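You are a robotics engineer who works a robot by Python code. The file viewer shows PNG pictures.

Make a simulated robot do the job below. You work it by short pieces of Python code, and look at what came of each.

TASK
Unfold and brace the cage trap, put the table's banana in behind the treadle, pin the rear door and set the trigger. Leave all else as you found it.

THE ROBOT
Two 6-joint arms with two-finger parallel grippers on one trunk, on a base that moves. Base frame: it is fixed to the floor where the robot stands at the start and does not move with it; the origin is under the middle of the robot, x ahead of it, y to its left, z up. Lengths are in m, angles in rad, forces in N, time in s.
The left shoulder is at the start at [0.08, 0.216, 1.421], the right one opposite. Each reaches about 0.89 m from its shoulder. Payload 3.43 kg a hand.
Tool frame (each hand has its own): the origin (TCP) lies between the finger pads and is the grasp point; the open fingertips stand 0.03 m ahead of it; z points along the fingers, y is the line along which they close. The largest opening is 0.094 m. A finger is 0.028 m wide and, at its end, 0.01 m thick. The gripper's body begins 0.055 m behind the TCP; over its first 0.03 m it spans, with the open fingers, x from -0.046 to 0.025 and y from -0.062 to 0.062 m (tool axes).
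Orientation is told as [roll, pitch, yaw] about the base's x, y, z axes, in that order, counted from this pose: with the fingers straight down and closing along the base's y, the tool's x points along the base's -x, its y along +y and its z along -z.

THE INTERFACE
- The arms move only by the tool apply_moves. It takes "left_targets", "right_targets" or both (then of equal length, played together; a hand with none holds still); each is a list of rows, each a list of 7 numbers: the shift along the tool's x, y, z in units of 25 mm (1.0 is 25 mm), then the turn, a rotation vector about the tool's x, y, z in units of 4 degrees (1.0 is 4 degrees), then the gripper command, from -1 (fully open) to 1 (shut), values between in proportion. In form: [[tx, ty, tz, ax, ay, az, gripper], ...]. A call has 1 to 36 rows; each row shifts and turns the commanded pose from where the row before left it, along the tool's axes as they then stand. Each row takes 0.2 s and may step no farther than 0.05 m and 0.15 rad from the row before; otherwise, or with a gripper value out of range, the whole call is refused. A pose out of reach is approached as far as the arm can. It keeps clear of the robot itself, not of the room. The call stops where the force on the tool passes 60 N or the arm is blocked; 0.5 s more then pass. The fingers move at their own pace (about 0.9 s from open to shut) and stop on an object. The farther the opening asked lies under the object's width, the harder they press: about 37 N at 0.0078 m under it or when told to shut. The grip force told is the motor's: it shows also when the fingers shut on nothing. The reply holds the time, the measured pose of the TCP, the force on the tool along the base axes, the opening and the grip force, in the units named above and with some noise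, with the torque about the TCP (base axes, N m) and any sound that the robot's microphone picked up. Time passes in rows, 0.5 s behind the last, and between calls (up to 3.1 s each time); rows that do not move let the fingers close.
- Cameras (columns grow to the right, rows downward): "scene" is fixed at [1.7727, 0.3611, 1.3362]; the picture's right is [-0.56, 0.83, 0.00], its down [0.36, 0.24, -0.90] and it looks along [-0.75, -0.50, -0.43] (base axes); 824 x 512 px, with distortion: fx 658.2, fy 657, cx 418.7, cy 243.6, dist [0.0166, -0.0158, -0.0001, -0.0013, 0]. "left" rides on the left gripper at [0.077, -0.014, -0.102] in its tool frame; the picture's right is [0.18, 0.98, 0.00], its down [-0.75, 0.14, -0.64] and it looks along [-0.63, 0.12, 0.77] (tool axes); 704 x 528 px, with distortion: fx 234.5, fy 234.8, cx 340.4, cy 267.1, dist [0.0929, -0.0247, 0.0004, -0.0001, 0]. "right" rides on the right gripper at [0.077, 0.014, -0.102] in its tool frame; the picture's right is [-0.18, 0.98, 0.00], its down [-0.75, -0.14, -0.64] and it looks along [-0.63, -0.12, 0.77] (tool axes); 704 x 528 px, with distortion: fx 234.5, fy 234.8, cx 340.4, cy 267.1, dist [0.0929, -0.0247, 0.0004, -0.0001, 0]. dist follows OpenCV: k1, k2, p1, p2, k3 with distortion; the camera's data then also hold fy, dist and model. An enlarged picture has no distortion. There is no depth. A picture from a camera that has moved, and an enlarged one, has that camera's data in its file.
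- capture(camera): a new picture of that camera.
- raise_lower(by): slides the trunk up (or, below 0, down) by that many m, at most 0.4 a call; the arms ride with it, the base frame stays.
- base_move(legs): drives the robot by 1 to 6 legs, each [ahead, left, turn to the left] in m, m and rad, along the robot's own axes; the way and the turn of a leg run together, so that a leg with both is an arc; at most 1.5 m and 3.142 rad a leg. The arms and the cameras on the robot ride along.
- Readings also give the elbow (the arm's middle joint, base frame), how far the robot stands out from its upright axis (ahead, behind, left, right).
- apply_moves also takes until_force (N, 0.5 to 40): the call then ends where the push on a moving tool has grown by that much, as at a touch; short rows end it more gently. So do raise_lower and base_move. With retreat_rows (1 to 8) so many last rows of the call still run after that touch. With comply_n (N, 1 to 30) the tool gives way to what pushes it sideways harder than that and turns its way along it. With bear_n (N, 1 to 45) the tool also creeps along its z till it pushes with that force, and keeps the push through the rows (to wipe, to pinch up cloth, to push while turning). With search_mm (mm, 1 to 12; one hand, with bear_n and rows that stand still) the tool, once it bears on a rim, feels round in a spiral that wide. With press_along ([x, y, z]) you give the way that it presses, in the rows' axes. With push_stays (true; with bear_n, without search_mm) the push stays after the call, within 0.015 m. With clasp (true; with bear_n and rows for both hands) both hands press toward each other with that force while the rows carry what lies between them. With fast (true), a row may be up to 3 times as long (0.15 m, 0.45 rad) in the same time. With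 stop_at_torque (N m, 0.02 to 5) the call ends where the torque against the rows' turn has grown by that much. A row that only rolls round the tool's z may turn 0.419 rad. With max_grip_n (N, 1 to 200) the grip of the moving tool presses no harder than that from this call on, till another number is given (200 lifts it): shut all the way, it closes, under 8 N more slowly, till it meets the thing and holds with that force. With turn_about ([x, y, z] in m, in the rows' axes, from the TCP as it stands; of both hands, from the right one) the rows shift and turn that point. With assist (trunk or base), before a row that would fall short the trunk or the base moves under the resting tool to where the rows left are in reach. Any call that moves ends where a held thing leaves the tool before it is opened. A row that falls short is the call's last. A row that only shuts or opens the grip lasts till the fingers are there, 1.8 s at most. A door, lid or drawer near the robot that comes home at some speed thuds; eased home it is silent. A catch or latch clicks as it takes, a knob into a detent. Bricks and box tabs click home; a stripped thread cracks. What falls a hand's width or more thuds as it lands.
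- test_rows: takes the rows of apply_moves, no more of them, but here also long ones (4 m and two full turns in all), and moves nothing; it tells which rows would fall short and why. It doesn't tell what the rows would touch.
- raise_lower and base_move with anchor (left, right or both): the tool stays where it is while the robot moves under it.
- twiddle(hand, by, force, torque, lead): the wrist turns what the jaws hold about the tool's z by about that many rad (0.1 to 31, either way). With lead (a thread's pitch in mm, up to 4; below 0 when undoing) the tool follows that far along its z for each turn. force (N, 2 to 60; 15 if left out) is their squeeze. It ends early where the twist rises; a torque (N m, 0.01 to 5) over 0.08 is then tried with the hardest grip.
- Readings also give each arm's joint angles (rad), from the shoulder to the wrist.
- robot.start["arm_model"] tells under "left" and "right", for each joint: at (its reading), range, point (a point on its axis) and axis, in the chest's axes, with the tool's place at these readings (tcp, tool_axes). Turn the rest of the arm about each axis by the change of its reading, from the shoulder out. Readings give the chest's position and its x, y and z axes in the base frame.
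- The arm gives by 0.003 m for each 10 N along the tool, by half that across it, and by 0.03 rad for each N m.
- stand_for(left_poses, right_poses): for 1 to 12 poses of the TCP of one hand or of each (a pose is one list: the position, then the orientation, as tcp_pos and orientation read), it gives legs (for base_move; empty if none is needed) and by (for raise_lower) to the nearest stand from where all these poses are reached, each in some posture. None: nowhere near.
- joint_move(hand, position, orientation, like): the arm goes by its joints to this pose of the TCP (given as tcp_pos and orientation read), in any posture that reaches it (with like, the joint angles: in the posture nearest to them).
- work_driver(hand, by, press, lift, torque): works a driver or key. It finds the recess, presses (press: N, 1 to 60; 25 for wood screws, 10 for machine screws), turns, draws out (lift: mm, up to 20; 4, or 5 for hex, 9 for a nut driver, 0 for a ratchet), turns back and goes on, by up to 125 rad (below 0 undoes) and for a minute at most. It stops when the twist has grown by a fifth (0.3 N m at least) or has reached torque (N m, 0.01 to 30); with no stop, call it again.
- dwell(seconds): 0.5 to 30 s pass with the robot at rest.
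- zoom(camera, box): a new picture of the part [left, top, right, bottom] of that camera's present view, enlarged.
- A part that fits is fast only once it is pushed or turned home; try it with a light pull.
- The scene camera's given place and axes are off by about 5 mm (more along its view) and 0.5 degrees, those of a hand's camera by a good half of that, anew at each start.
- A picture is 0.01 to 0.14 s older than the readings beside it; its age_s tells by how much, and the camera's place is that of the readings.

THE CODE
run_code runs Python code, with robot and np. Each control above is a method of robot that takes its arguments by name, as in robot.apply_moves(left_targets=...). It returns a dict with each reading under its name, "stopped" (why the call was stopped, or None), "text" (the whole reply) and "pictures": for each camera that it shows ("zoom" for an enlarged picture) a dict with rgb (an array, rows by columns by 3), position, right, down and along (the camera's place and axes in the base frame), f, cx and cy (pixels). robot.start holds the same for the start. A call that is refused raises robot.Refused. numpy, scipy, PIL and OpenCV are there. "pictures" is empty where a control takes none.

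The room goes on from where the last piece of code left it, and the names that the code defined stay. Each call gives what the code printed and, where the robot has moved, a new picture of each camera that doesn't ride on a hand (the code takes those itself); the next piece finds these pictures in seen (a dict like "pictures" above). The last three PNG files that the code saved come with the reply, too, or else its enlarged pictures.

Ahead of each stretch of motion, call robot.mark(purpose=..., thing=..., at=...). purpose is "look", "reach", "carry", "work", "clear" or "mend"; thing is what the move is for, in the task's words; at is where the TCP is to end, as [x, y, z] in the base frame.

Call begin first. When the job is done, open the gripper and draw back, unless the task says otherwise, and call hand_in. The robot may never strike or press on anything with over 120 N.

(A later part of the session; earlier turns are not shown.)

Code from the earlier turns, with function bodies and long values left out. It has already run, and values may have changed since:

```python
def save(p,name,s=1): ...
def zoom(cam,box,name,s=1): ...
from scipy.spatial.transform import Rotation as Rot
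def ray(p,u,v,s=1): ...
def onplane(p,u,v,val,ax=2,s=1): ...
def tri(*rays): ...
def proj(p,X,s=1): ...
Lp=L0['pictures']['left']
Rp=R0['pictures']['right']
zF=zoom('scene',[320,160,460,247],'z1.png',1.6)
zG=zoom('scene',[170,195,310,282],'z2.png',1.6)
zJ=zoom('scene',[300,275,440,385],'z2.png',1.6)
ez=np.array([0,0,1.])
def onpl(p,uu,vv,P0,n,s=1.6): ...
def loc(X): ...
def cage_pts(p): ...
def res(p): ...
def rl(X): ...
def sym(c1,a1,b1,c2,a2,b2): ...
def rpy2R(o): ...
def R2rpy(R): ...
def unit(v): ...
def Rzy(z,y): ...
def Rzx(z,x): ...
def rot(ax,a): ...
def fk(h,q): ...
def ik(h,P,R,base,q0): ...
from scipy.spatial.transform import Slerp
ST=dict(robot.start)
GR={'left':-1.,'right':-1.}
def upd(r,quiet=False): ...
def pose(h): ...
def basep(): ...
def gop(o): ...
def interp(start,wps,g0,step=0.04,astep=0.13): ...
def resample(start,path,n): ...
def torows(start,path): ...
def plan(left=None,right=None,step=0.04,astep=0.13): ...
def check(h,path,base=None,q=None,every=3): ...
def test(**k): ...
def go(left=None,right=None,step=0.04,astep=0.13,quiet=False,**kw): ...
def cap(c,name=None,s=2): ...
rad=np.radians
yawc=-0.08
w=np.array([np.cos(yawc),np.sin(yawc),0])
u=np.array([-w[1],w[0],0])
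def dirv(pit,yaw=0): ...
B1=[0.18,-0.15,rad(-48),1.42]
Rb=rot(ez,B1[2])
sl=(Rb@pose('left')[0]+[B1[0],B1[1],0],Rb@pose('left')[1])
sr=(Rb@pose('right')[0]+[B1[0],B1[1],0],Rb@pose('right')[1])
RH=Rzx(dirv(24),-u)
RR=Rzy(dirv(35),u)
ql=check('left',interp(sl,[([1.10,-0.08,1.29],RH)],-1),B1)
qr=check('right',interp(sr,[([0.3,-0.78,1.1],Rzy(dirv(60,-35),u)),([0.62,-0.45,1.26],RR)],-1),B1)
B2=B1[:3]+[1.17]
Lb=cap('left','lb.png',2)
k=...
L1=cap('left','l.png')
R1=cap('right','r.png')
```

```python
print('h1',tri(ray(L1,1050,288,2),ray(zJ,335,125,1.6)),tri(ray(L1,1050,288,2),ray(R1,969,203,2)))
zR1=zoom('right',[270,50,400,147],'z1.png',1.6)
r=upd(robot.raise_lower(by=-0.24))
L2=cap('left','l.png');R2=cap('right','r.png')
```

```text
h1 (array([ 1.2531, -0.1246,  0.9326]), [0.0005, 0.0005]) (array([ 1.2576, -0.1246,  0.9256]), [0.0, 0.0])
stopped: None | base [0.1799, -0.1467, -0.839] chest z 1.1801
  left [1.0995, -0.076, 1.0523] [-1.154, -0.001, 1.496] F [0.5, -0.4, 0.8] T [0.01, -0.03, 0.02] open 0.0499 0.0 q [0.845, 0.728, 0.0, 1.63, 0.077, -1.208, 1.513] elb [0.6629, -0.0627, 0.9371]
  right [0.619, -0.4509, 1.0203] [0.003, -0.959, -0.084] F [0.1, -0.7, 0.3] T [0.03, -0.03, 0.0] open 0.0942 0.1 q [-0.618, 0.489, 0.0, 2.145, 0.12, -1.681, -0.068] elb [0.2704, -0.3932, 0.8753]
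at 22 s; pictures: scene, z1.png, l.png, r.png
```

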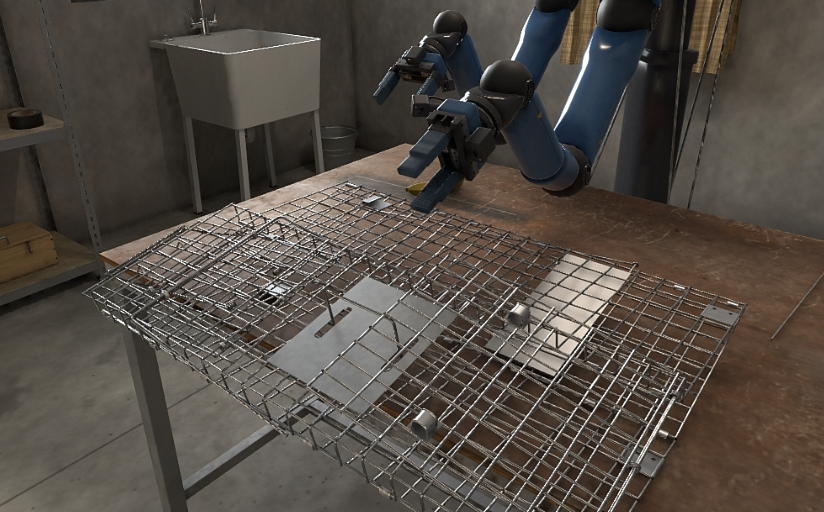

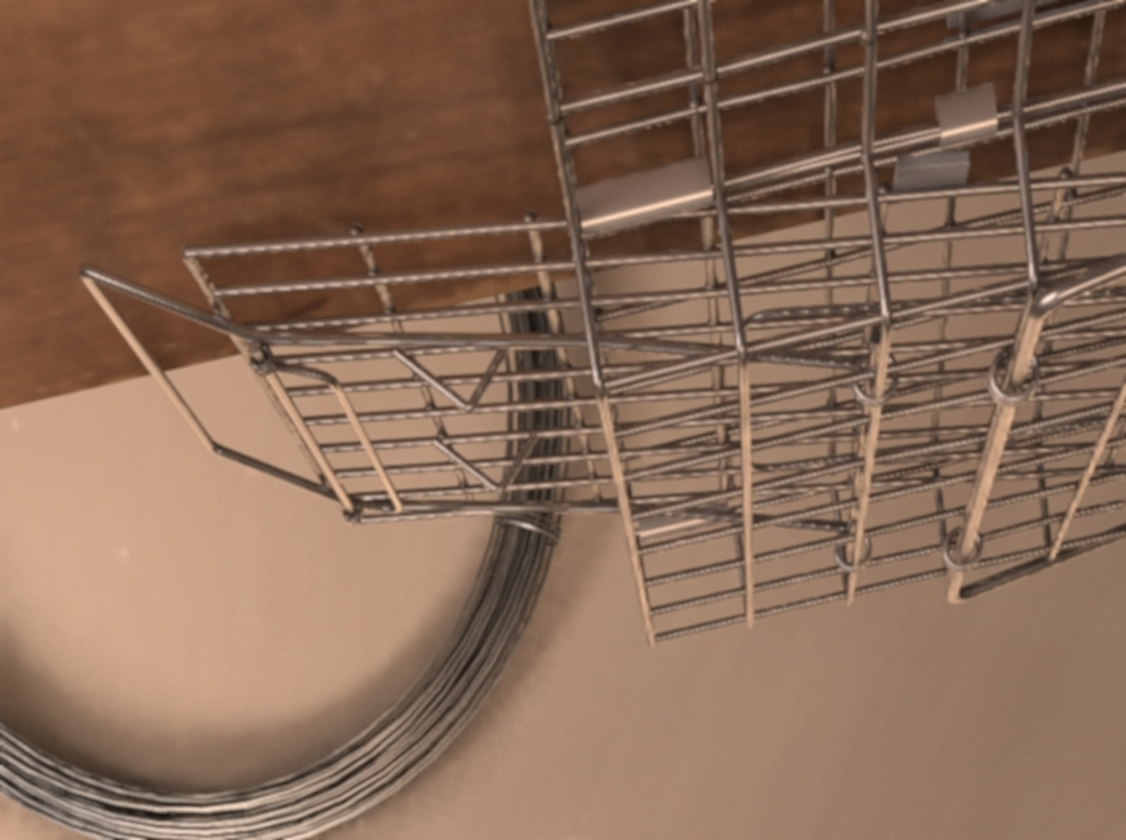

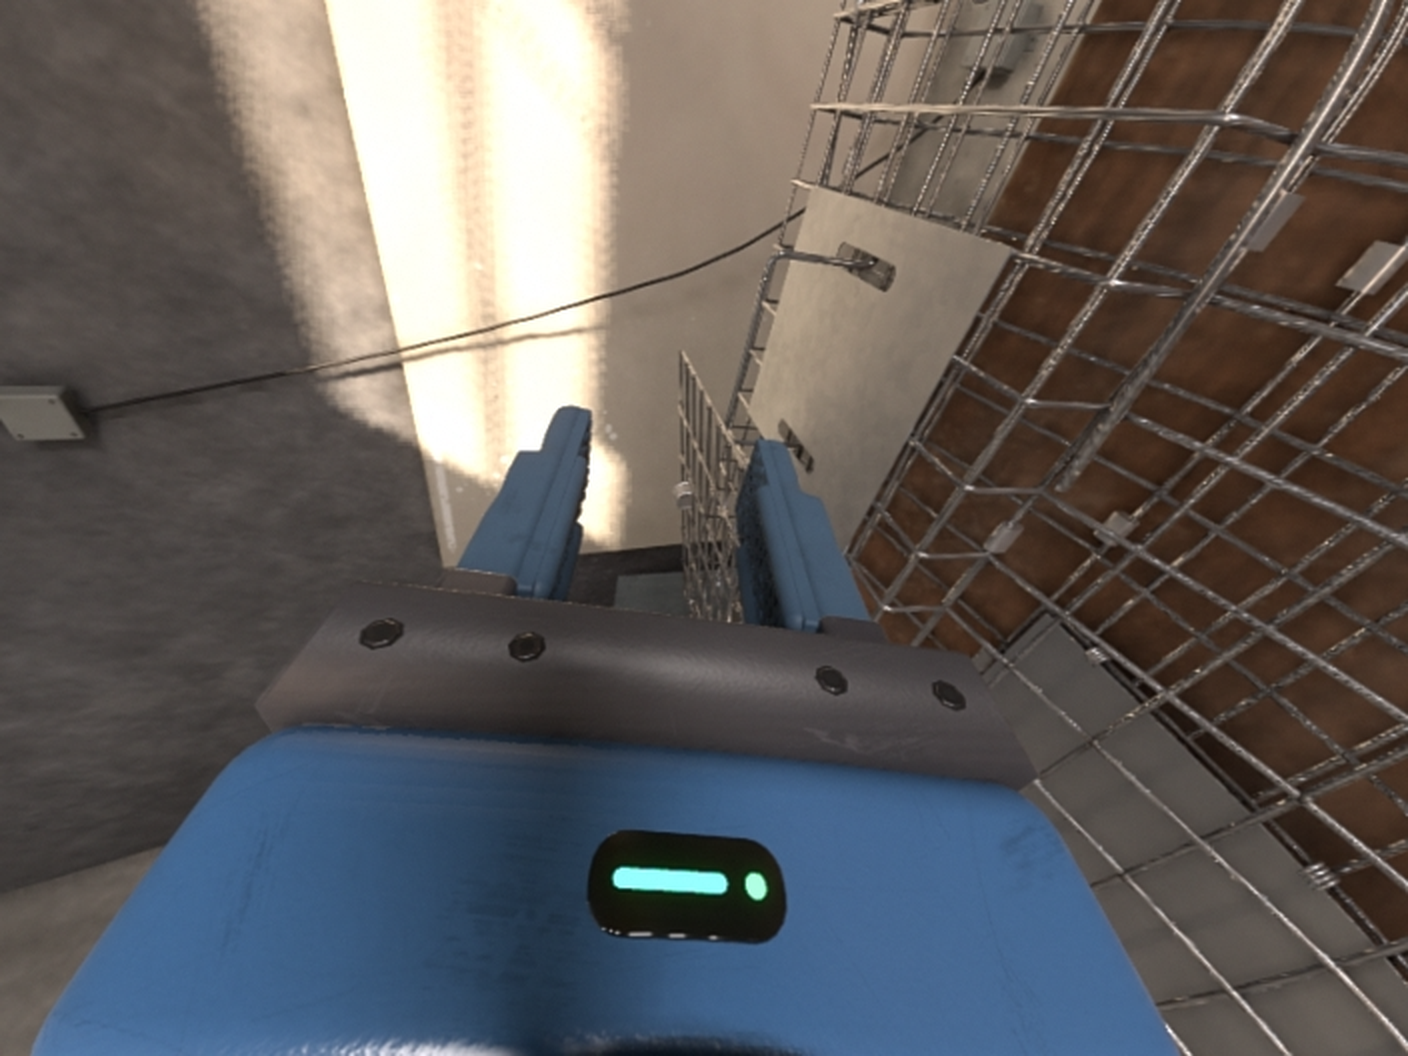

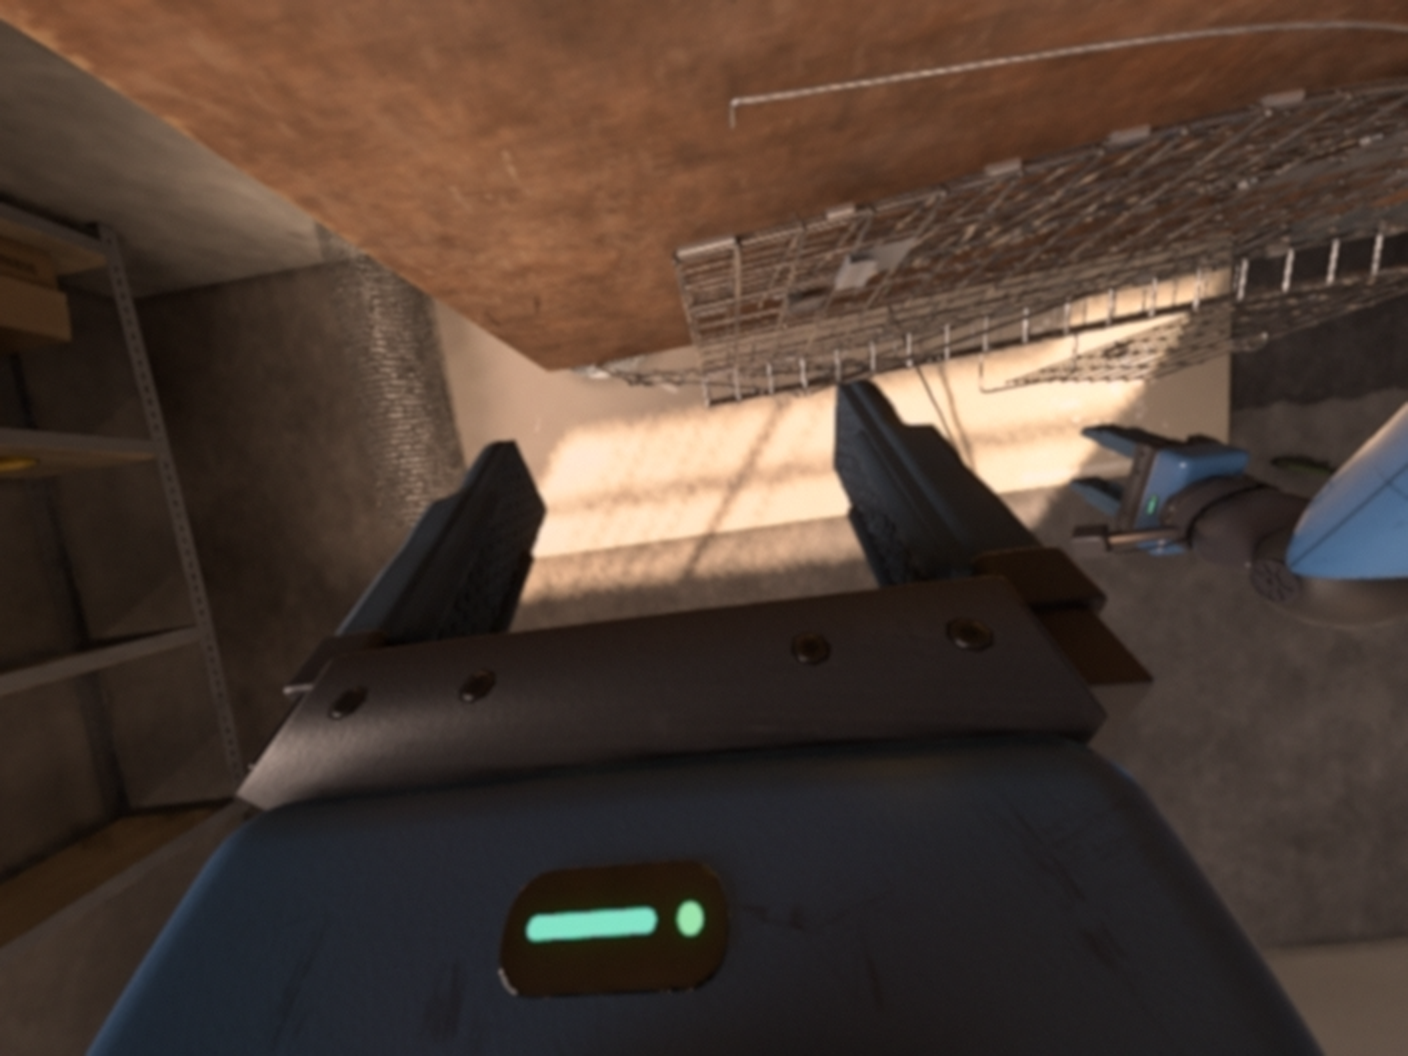

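```python
h1,e=tri(ray(L2,777,256,2),ray(zJ,335,125,1.6),ray(L1,1050,288,2),ray(R2,982,390,2));print(h1,e)
print('roof front near',tri(ray(zG,592,82,1.6),ray(zR1,600,388,1.6),ray(R2,708,404,2)))
print('wall bottom front',tri(ray(zF,260,197,1.6),ray(R2,677,262,2)))
print('hook',tri(ray(zF,485,468,1.6),ray(R2,734,102,2),ray(Lb,934,499,2)),tri(ray(zF,413,516,1.6),ray(R2,733,126,2),ray(Lb,937,519,2)))
print('ban tip',tri(ray(zF,808,272,1.6),ray(Lb,835,347,2)))
HG=h1+0.034*u
PH=HG-0.012*RH[:,2]
print(HG,PH)
k=dict(left=[(PH-0.06*RH[:,2],RH,gop(0.036)),(PH,RH,None,0.02)])
check('left',plan(**k)['left'],every=2);test(**k)
z=zoom('scene',[360,0,600,220],'z1.png',1.6)
```

```text
[ 1.2535 -0.1248  0.9321] [0.001, 0.001, 0.0002, 0.0012]
roof front near (array([ 1.0802, -0.4866,  0.9069]), [0.001, 0.0005, 0.0015])
wall bottom front (array([ 0.8038, -0.4641,  0.8693]), [0.0001, 0.0001])
hook (array([ 0.7844, -0.4209,  0.8091]), [0.0008, 0.0024, 0.0032]) (array([ 0.807 , -0.4237,  0.805 ]), [0.0011, 0.0036, 0.0045])
ban tip (array([ 0.6476, -0.4302,  0.8098]), [0.0015, 0.0015])
[ 1.2562 -0.0909  0.9321] [ 1.2453 -0.0901  0.937 ]
left 0 [ 1.122 -0.078  1.03 ] q [ 0.84  0.74  0.    1.52  0.07 -1.11  1.51] err 0.000 elb [ 0.67 -0.06  0.94] wr [ 0.94 -0.06  1.11]
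left 2 [ 1.168 -0.083  0.984] q [ 0.83  0.8   0.    1.24  0.08 -0.89  1.49] err 0.000 elb [ 0.68 -0.07  0.96] wr [ 0.98 -0.07  1.07]
left 4 [ 1.209 -0.087  0.953] q [ 0.83  0.92  0.    0.91  0.09 -0.68  1.47] err 0.000 elb [ 0.71 -0.07  0.99] wr [ 1.02 -0.07  1.04]
left 6 [ 1.245 -0.09   0.937] q [ 0.82  1.18  0.    0.33  0.16 -0.36  1.4 ] err 0.000 elb [ 0.74 -0.07  1.08] wr [ 1.06 -0.08  1.02]
7 every row is in reach
at 23 s; pictures: scene, z1.png
```

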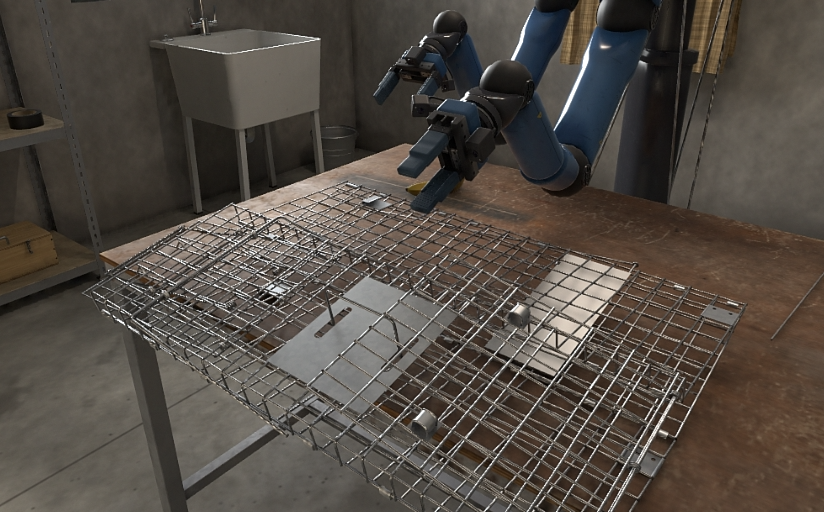

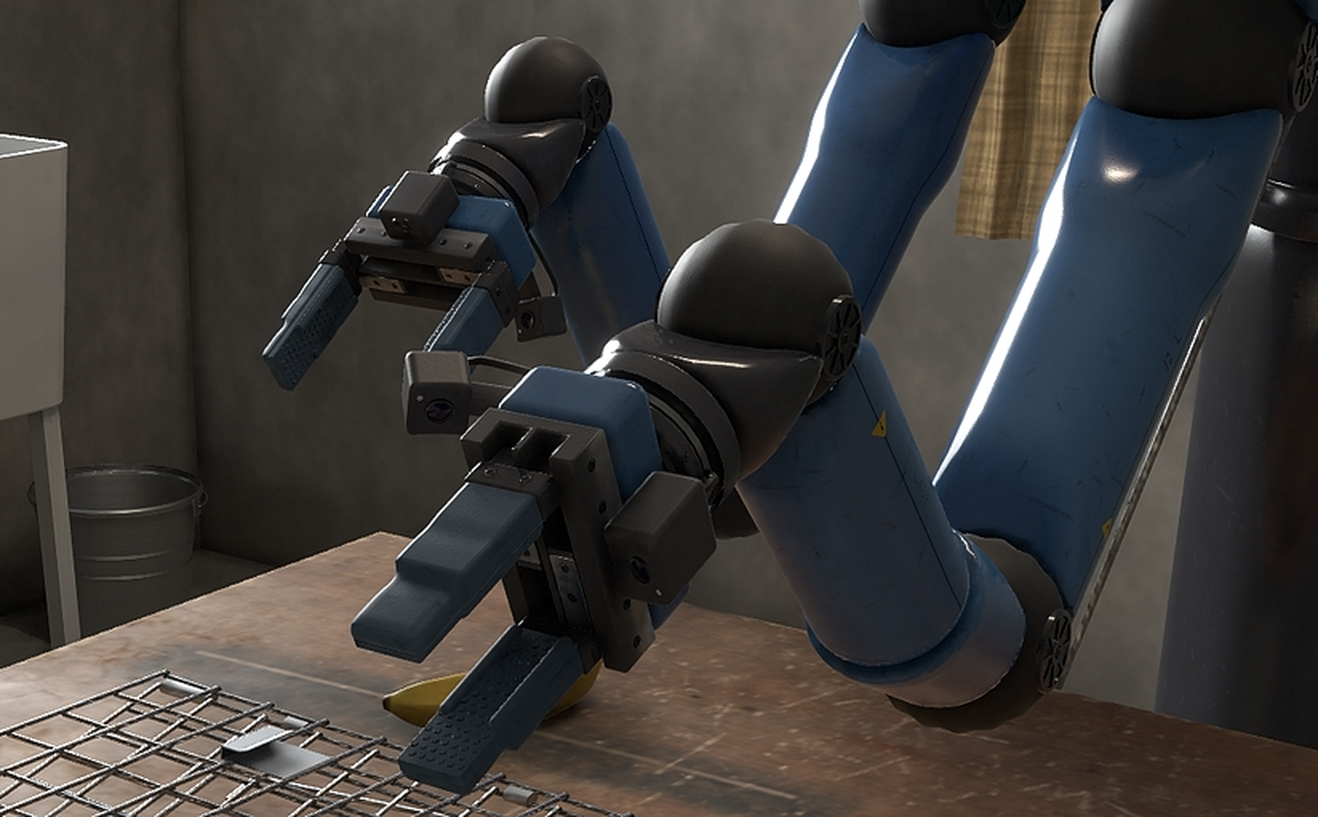

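```python
r=go(**k)
L3=cap('left','l.png');z=zoom('scene',[280,180,480,380],'z1.png',1.6)
```

```text
stopped: None | base [0.1799, -0.1467, -0.839] chest z 1.18
  left [1.2428, -0.0914, 0.9338] [-1.148, 0.0, 1.485] F [0.4, -0.7, 0.5] T [-0.02, -0.01, -0.03] open 0.0362 0.1 q [0.826, 1.157, 0.0, 0.37, 0.164, -0.384, 1.391] elb [0.7378, -0.0683, 1.0686]
  right [0.62, -0.4494, 1.0187] [0.004, -0.957, -0.084] F [-0.9, 0.4, -0.2] T [0.01, 0.01, -0.01] open 0.0942 0.0 q [-0.618, 0.487, 0.0, 2.145, 0.12, -1.679, -0.068] elb [0.2704, -0.3932, 0.8753]
  >> left joints allow a turn about the tool's z of: [4.363, -1.745]
at 25 s; pictures: scene, l.png, z1.png
```

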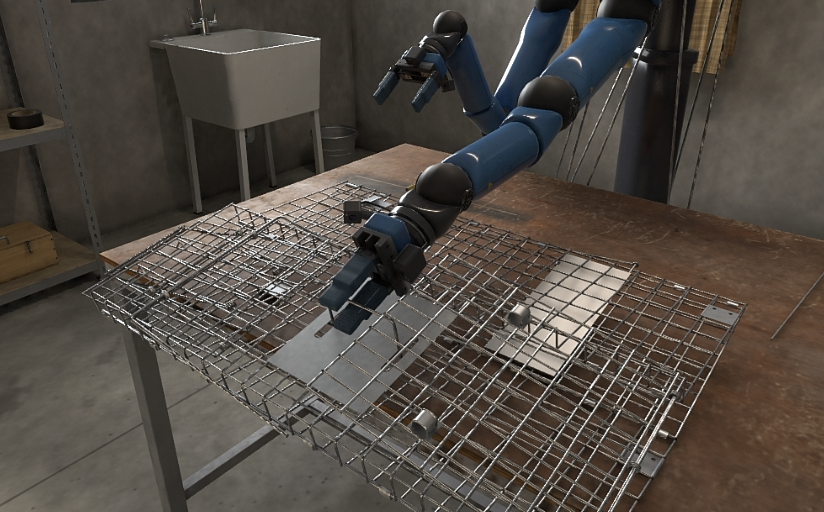

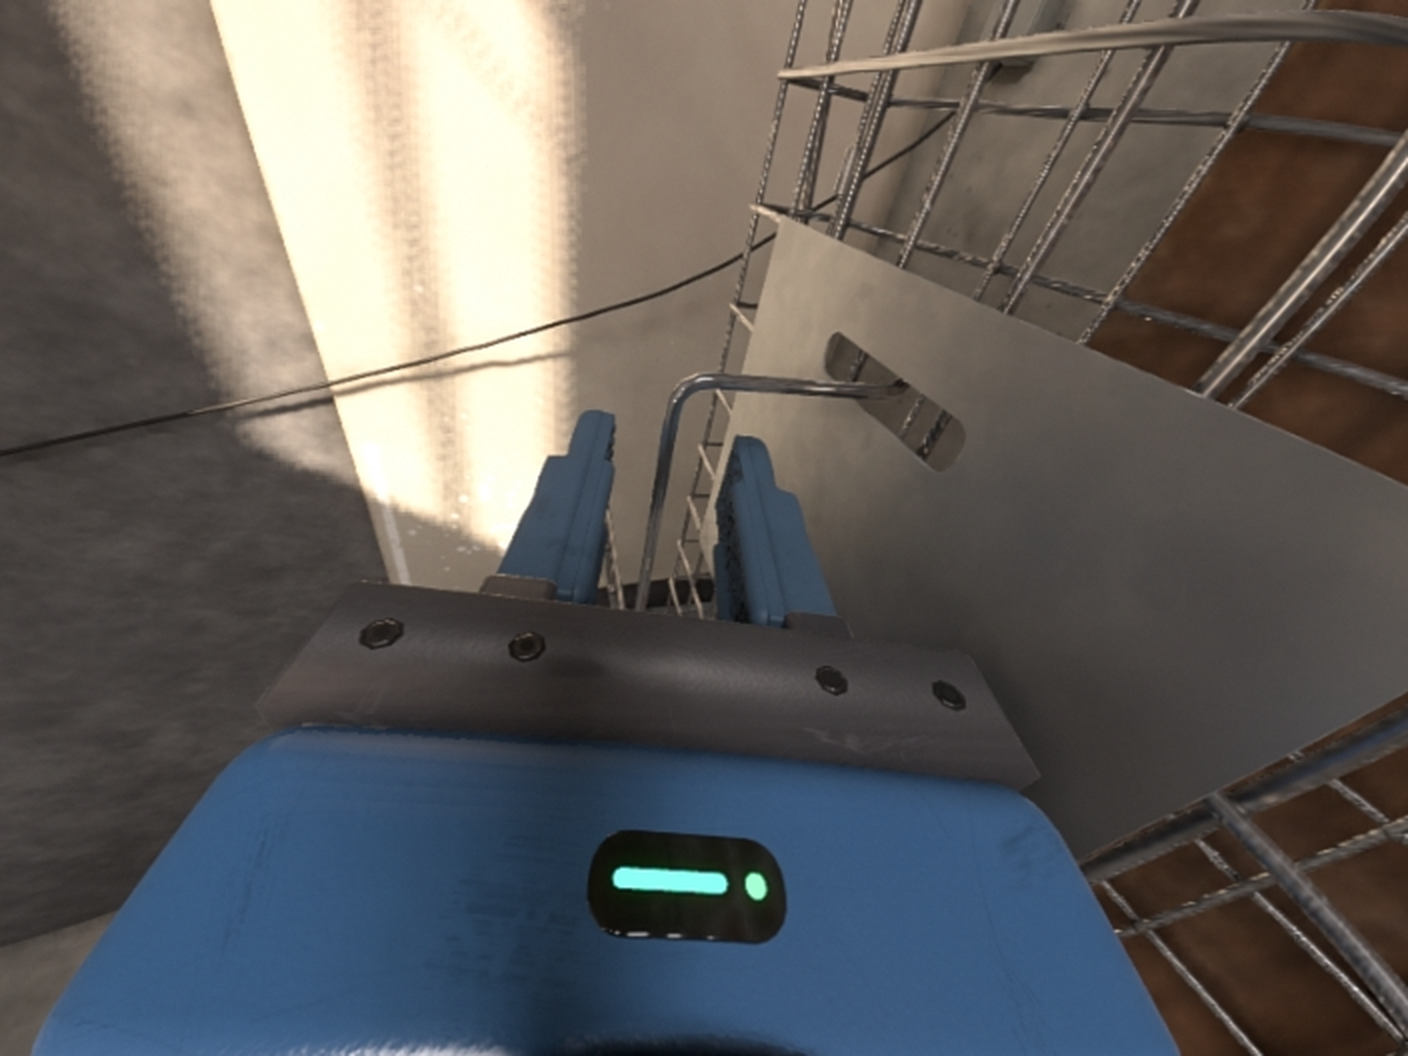

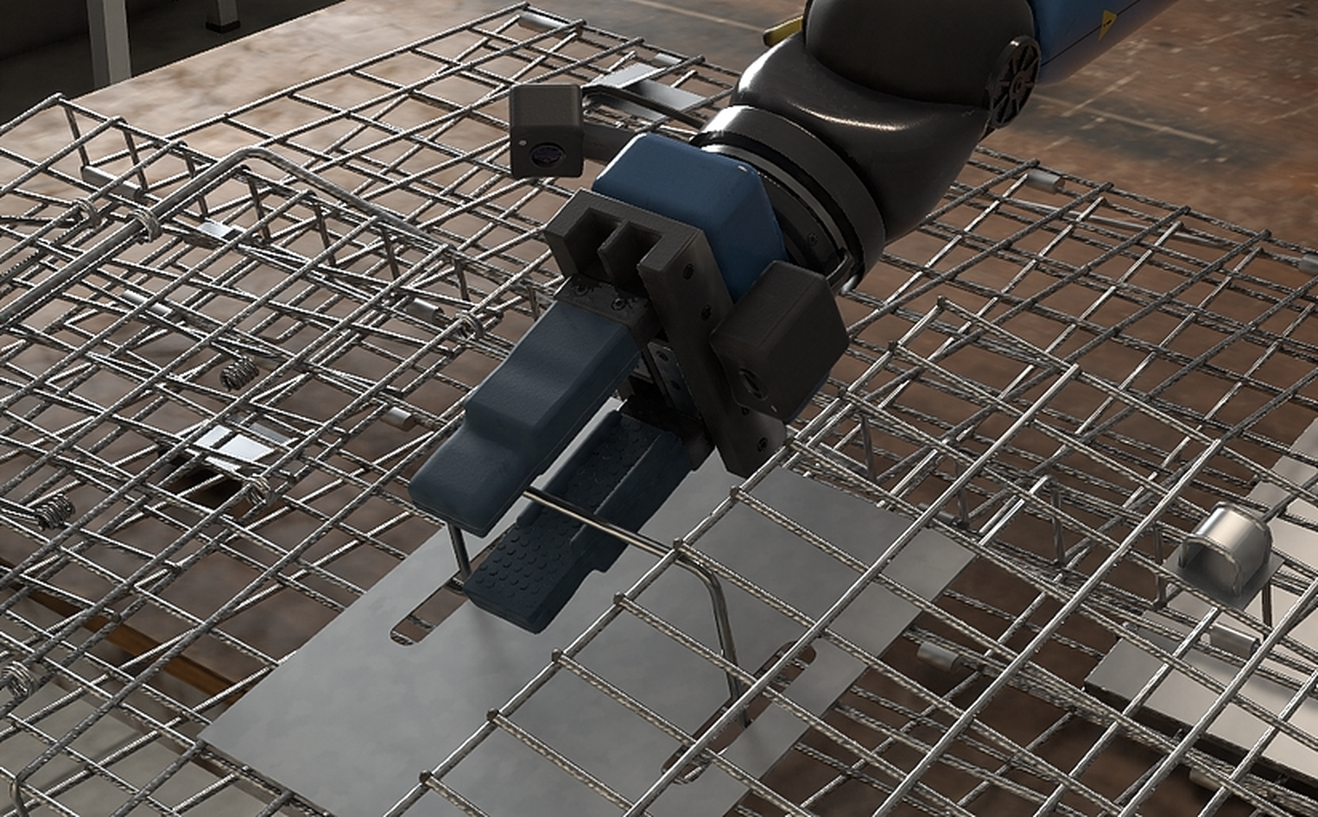

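```python
def grip(h,g,**kw):
    r=robot.apply_moves(**{h+'_targets':[[0,0,0,0,0,0,g]]},**kw);GR[h]=g;return upd(r)
r=grip('left',1.)
Hh,Ww=0.274,0.2666
def hrel(th,af):
    th,af=rad(th),rad(af)
    return Hh*(np.cos(th)*w+np.sin(th)*ez)-Ww/2*(np.cos(af)*w+np.sin(af)*ez)+0.0925*(-np.sin(af)*w+np.cos(af)*ez)
P0,R0_=pose('left');bar=P0+0.013*R0_[:,2];HC=bar-hrel(1,-12.1)
def hpose(th,af=0,pit=17,dz=0):
    R=Rzx(dirv(pit),-u);return (HC+hrel(th,af)-0.013*R[:,2]+dz*ez,R)
robot.mark(purpose='work',thing='cage trap (unfold by its handle)',at=[float(v) for v in hpose(90)[0]])
wps=[hpose(5,-8.1,22),hpose(9,-4.1,20),hpose(13.1,0,18)]+[hpose(t) for t in (18,23,29,35,40)]
check('left',plan(left=wps)['left'],every=2)
r=go(left=wps)
R3=cap('right','r.png')
```

```text
stopped: None | base [0.1799, -0.1467, -0.839] chest z 1.18
  left [1.2451, -0.0924, 0.9368] [-1.153, 0.009, 1.491] F [1.1, -0.7, 2.6] T [-0.31, 0.0, 0.15] open 0.003 36.8 q [0.826, 1.166, 0.0, 0.354, 0.171, -0.372, 1.395] elb [0.7425, -0.0728, 1.0706]
  right [0.6199, -0.4494, 1.0187] [0.004, -0.957, -0.084] F [-0.5, -0.3, 1.2] T [-0.01, -0.01, -0.02] open 0.0942 0.0 q [-0.618, 0.487, 0.0, 2.145, 0.12, -1.679, -0.068] elb [0.2667, -0.3934, 0.8747]
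  >> left_mean force: [0.54, -0.17, 1.36]
  >> right_mean force: [-0.15, 0.09, -0.19]
  >> left joints allow a turn about the tool's z of: [4.363, -1.745]
left 0 [ 1.236 -0.092  0.947] q [ 0.82  1.04  0.    0.62  0.12 -0.48  1.45] err 0.000 elb [ 0.73 -0.07  1.03] wr [ 1.05 -0.08  1.02]
left 2 [ 1.215 -0.09   0.967] q [ 0.82  0.91  0.    0.91  0.11 -0.57  1.46] err 0.000 elb [ 0.7  -0.07  0.99] wr [ 1.02 -0.07  1.03]
left 4 [ 1.201 -0.089  1.012] q [ 0.83  0.89  0.    1.09  0.09 -0.71  1.48] err 0.000 elb [ 0.7  -0.07  0.98] wr [ 1.01 -0.07  1.07]
left 6 [ 1.173 -0.087  1.062] q [ 0.83  0.86  0.    1.31  0.08 -0.9   1.5 ] err 0.000 elb [ 0.69 -0.07  0.97] wr [ 0.98 -0.07  1.12]
left 7 [ 1.158 -0.085  1.081] q [ 0.83  0.85  0.    1.4   0.08 -0.98  1.51] err 0.000 elb [ 0.69 -0.07  0.97] wr [ 0.96 -0.07  1.14]
stopped: None | base [0.1798, -0.1467, -0.839] chest z 1.1816
  left [1.1622, -0.0854, 1.073] [-1.252, 0.003, 1.494] F [-0.8, 1.7, -18.2] T [-0.44, 0.19, 0.14] open 0.003 36.7 q [0.833, 0.857, 0.0, 1.386, 0.075, -0.99, 1.51] elb [0.6912, -0.0679, 0.9722]
  right [0.6224, -0.4488, 1.0188] [0.002, -0.955, -0.082] F [0.4, -0.2, 0.1] T [0.01, 0.01, 0.0] open 0.0942 0.0 q [-0.618, 0.489, 0.0, 2.145, 0.12, -1.679, -0.068] elb [0.2721, -0.394, 0.8805]
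  >> left joints allow a turn about the tool's z of: [4.363, -1.396]
at 31 s; pictures: scene, r.png
```

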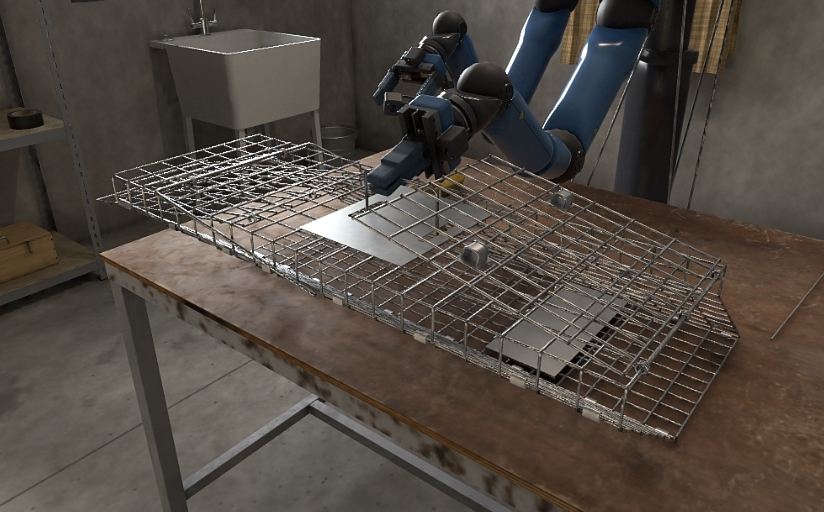

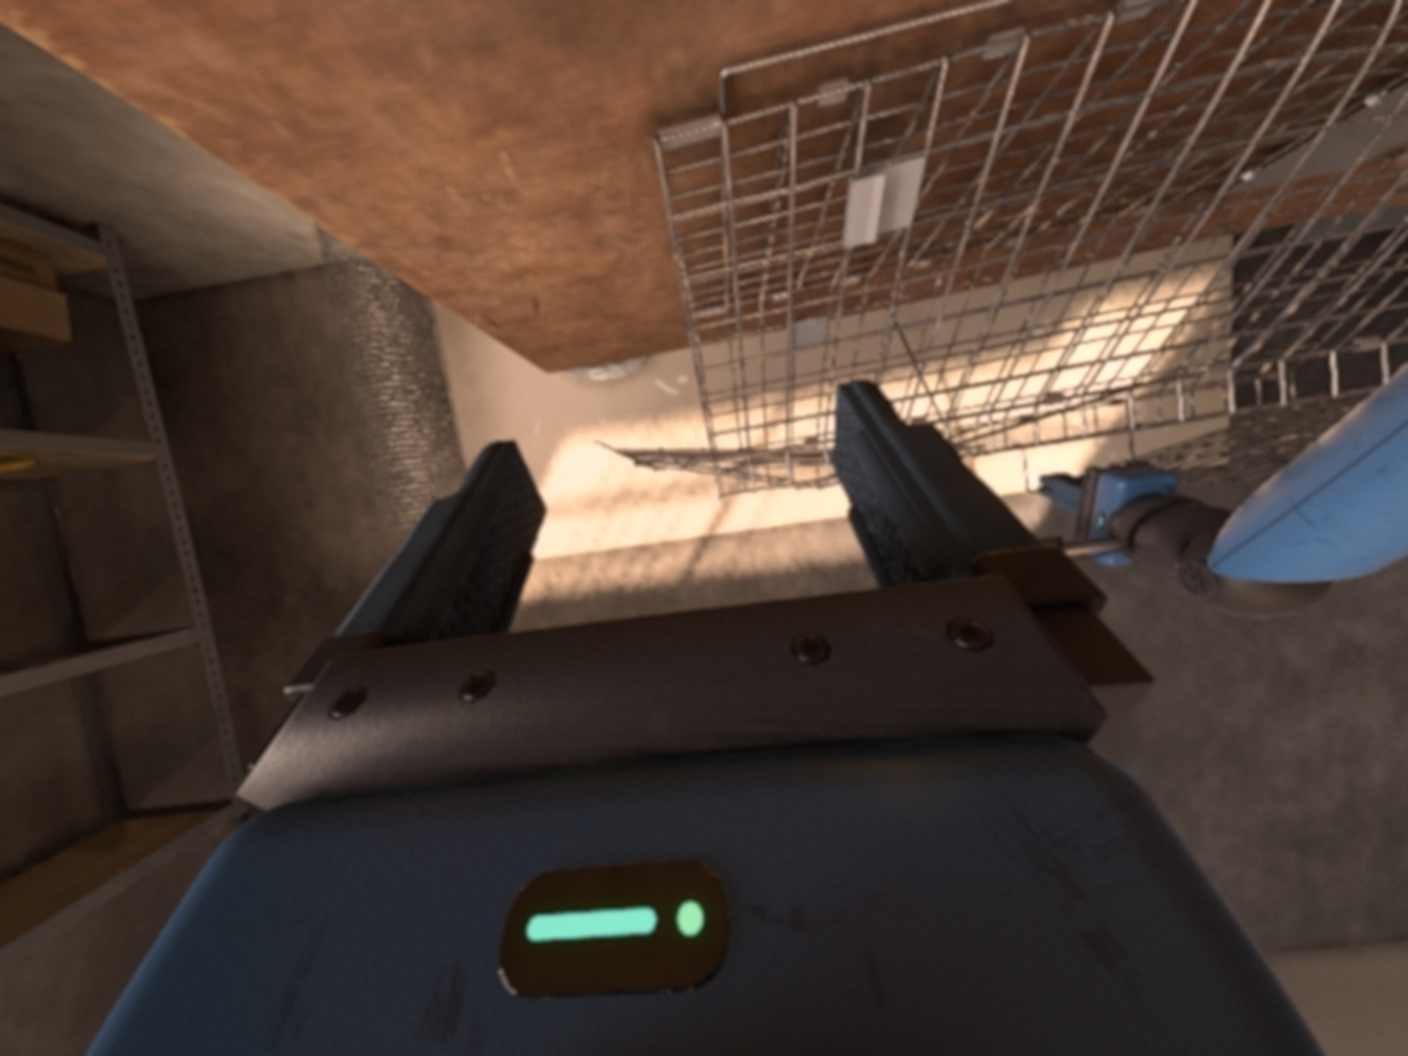

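```python
wps=[hpose(t) for t in (45,51,57,62,67,71,75,78,80,82,83.5,85,86,87,88)]
check('left',plan(left=wps)['left'],every=7);print(wps[-1][0])
r=go(left=wps)
R4=cap('right','r.png');z=zoom('scene',[130,40,480,330],'z1.png',1.6)
```

```text
left 0 [ 1.142 -0.084  1.098] q [ 0.83  0.83  0.    1.5   0.08 -1.06  1.51] err 0.000 elb [ 0.69 -0.07  0.97] wr [ 0.95 -0.07  1.16]
left 7 [ 1.006 -0.073  1.173] q [ 0.86  0.76  0.    2.06  0.09 -1.54  1.54] err 0.000 elb [ 0.67 -0.06  0.94] wr [ 0.81 -0.06  1.23]
left 14 [ 0.959 -0.069  1.178] q [ 0.87  0.72  0.    2.22  0.1  -1.67  1.55] err 0.000 elb [ 0.67 -0.06  0.93] wr [ 0.76 -0.05  1.24]
[ 0.9587 -0.0695  1.1785]
stopped: None | base [0.1799, -0.1467, -0.839] chest z 1.1816
  left [0.9571, -0.0679, 1.1769] [-1.279, 0.0, 1.486] F [0.7, 2.0, -24.1] T [-0.34, 0.2, -0.01] open 0.003 37.0 q [0.873, 0.721, 0.0, 2.229, 0.11, -1.67, 1.548] elb [0.6621, -0.0544, 0.9325]
  right [0.6228, -0.4488, 1.0185] [0.002, -0.955, -0.082] F [0.3, 0.1, -0.3] T [-0.01, 0.01, 0.0] open 0.0942 0.0 q [-0.618, 0.487, 0.0, 2.145, 0.12, -1.679, -0.068] elb [0.2721, -0.394, 0.8805]
  >> left joints allow a turn about the tool's z of: [4.538, -1.396]
  >> heard: click
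at 35 s; pictures: scene, r.png, z1.png
```

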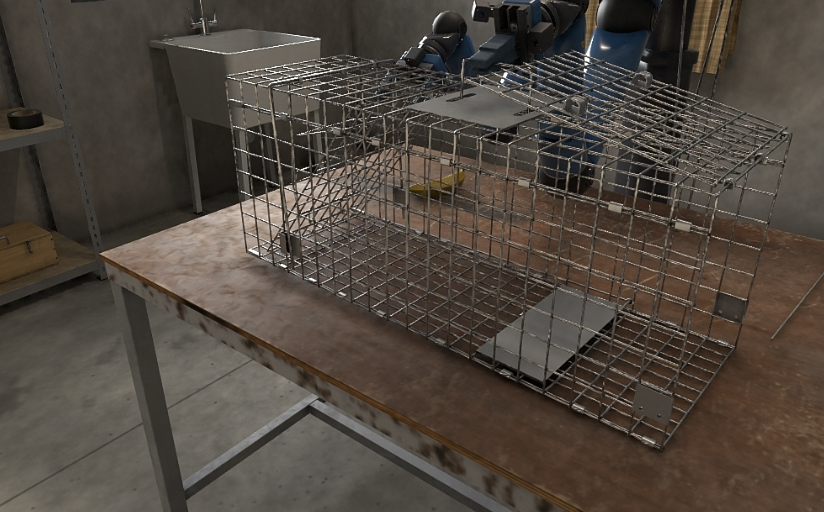

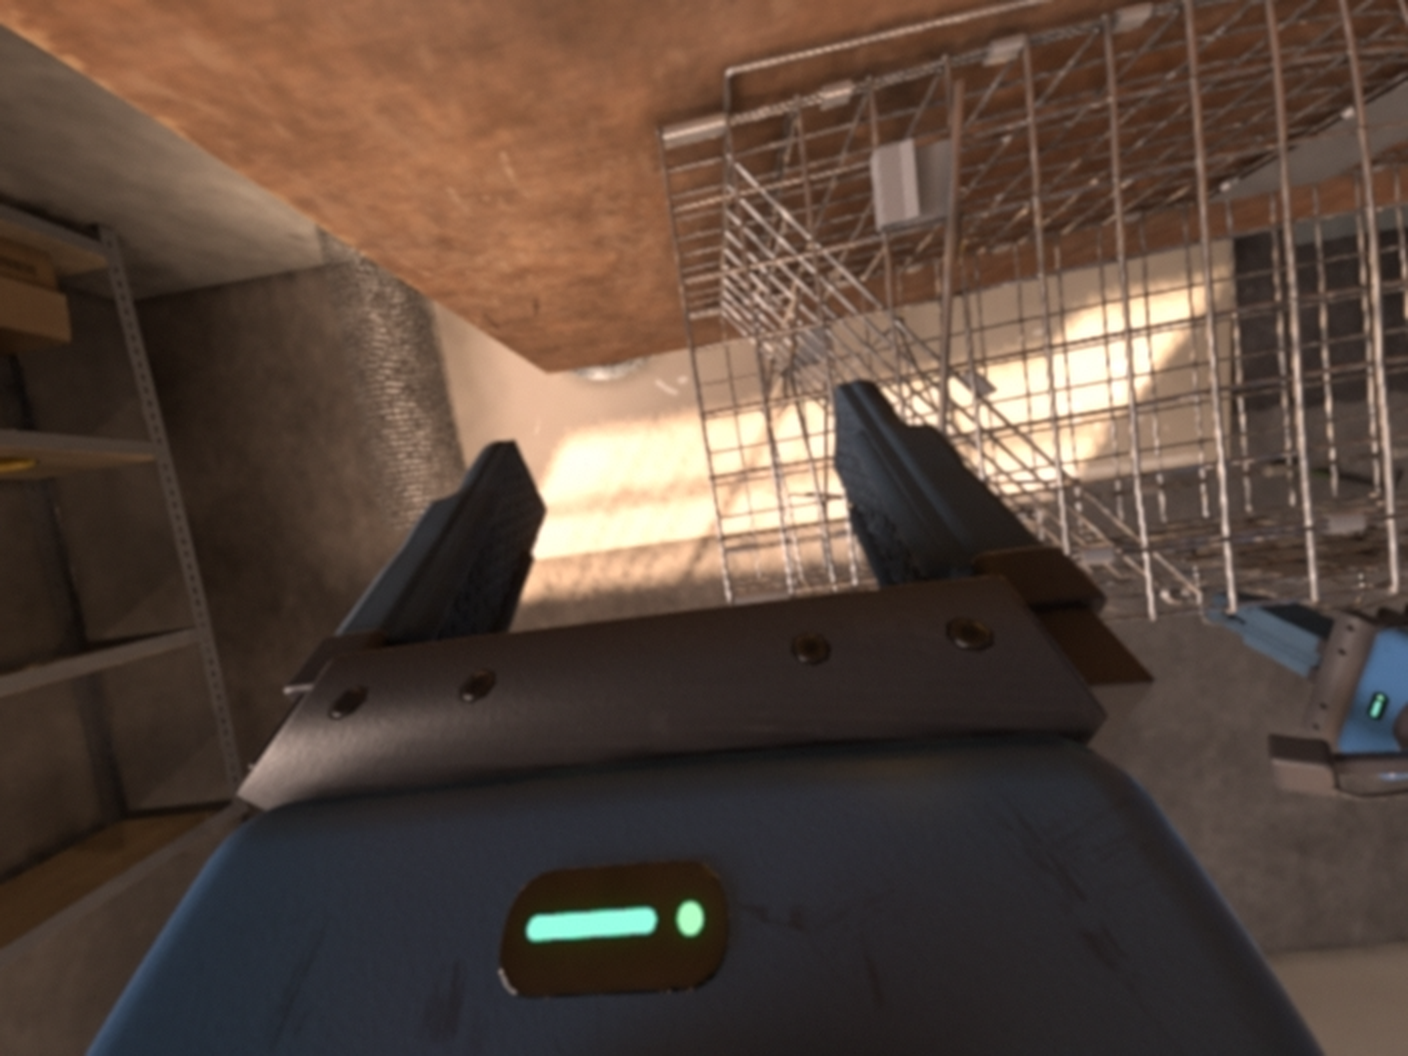

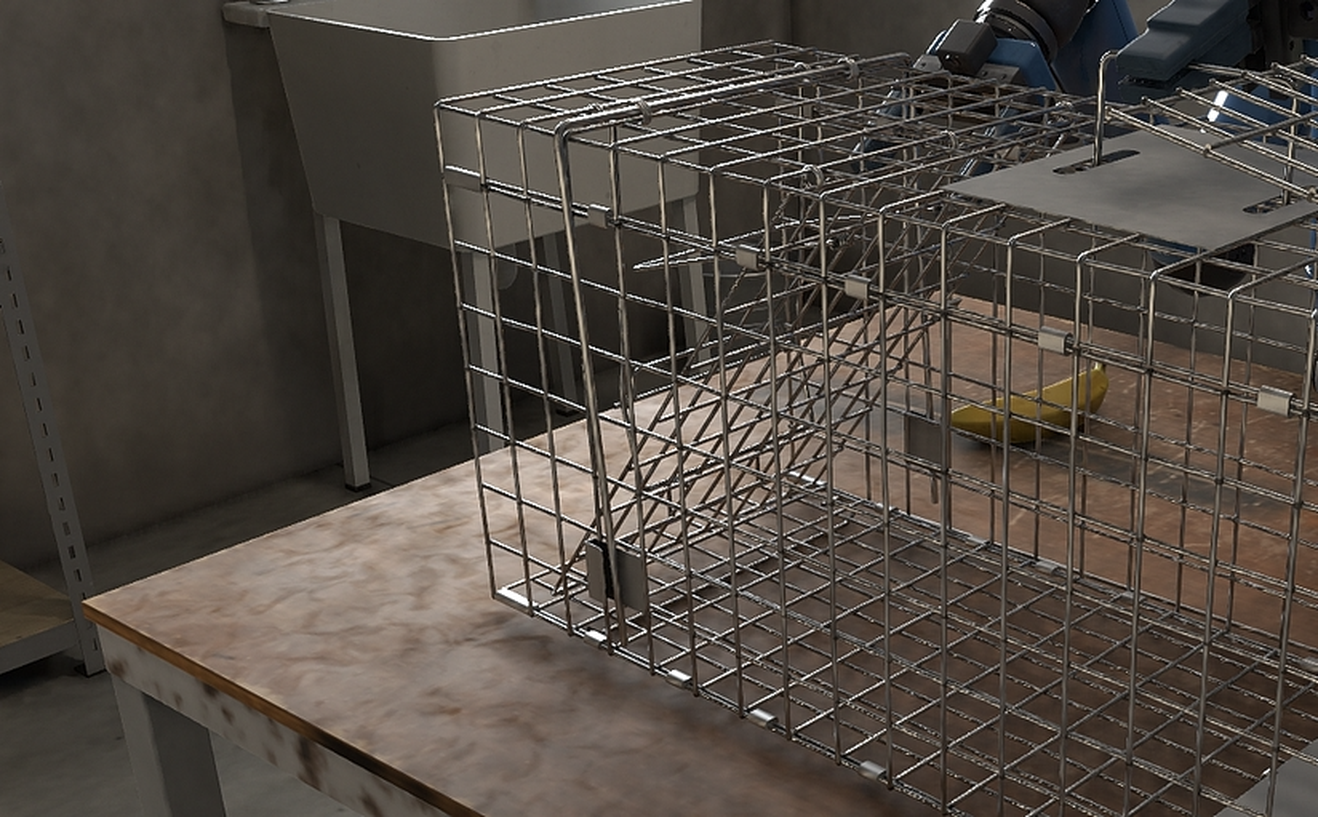

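```python
za=zoom('right',[320,20,520,170],'z1.png',1.6)
zb=zoom('scene',[220,170,380,280],'z2.png',1.6)
zc=zoom('scene',[215,45,400,170],'z3.png',1.6)
```

```text
at 35 s; pictures: z1.png, z2.png, z3.png
```

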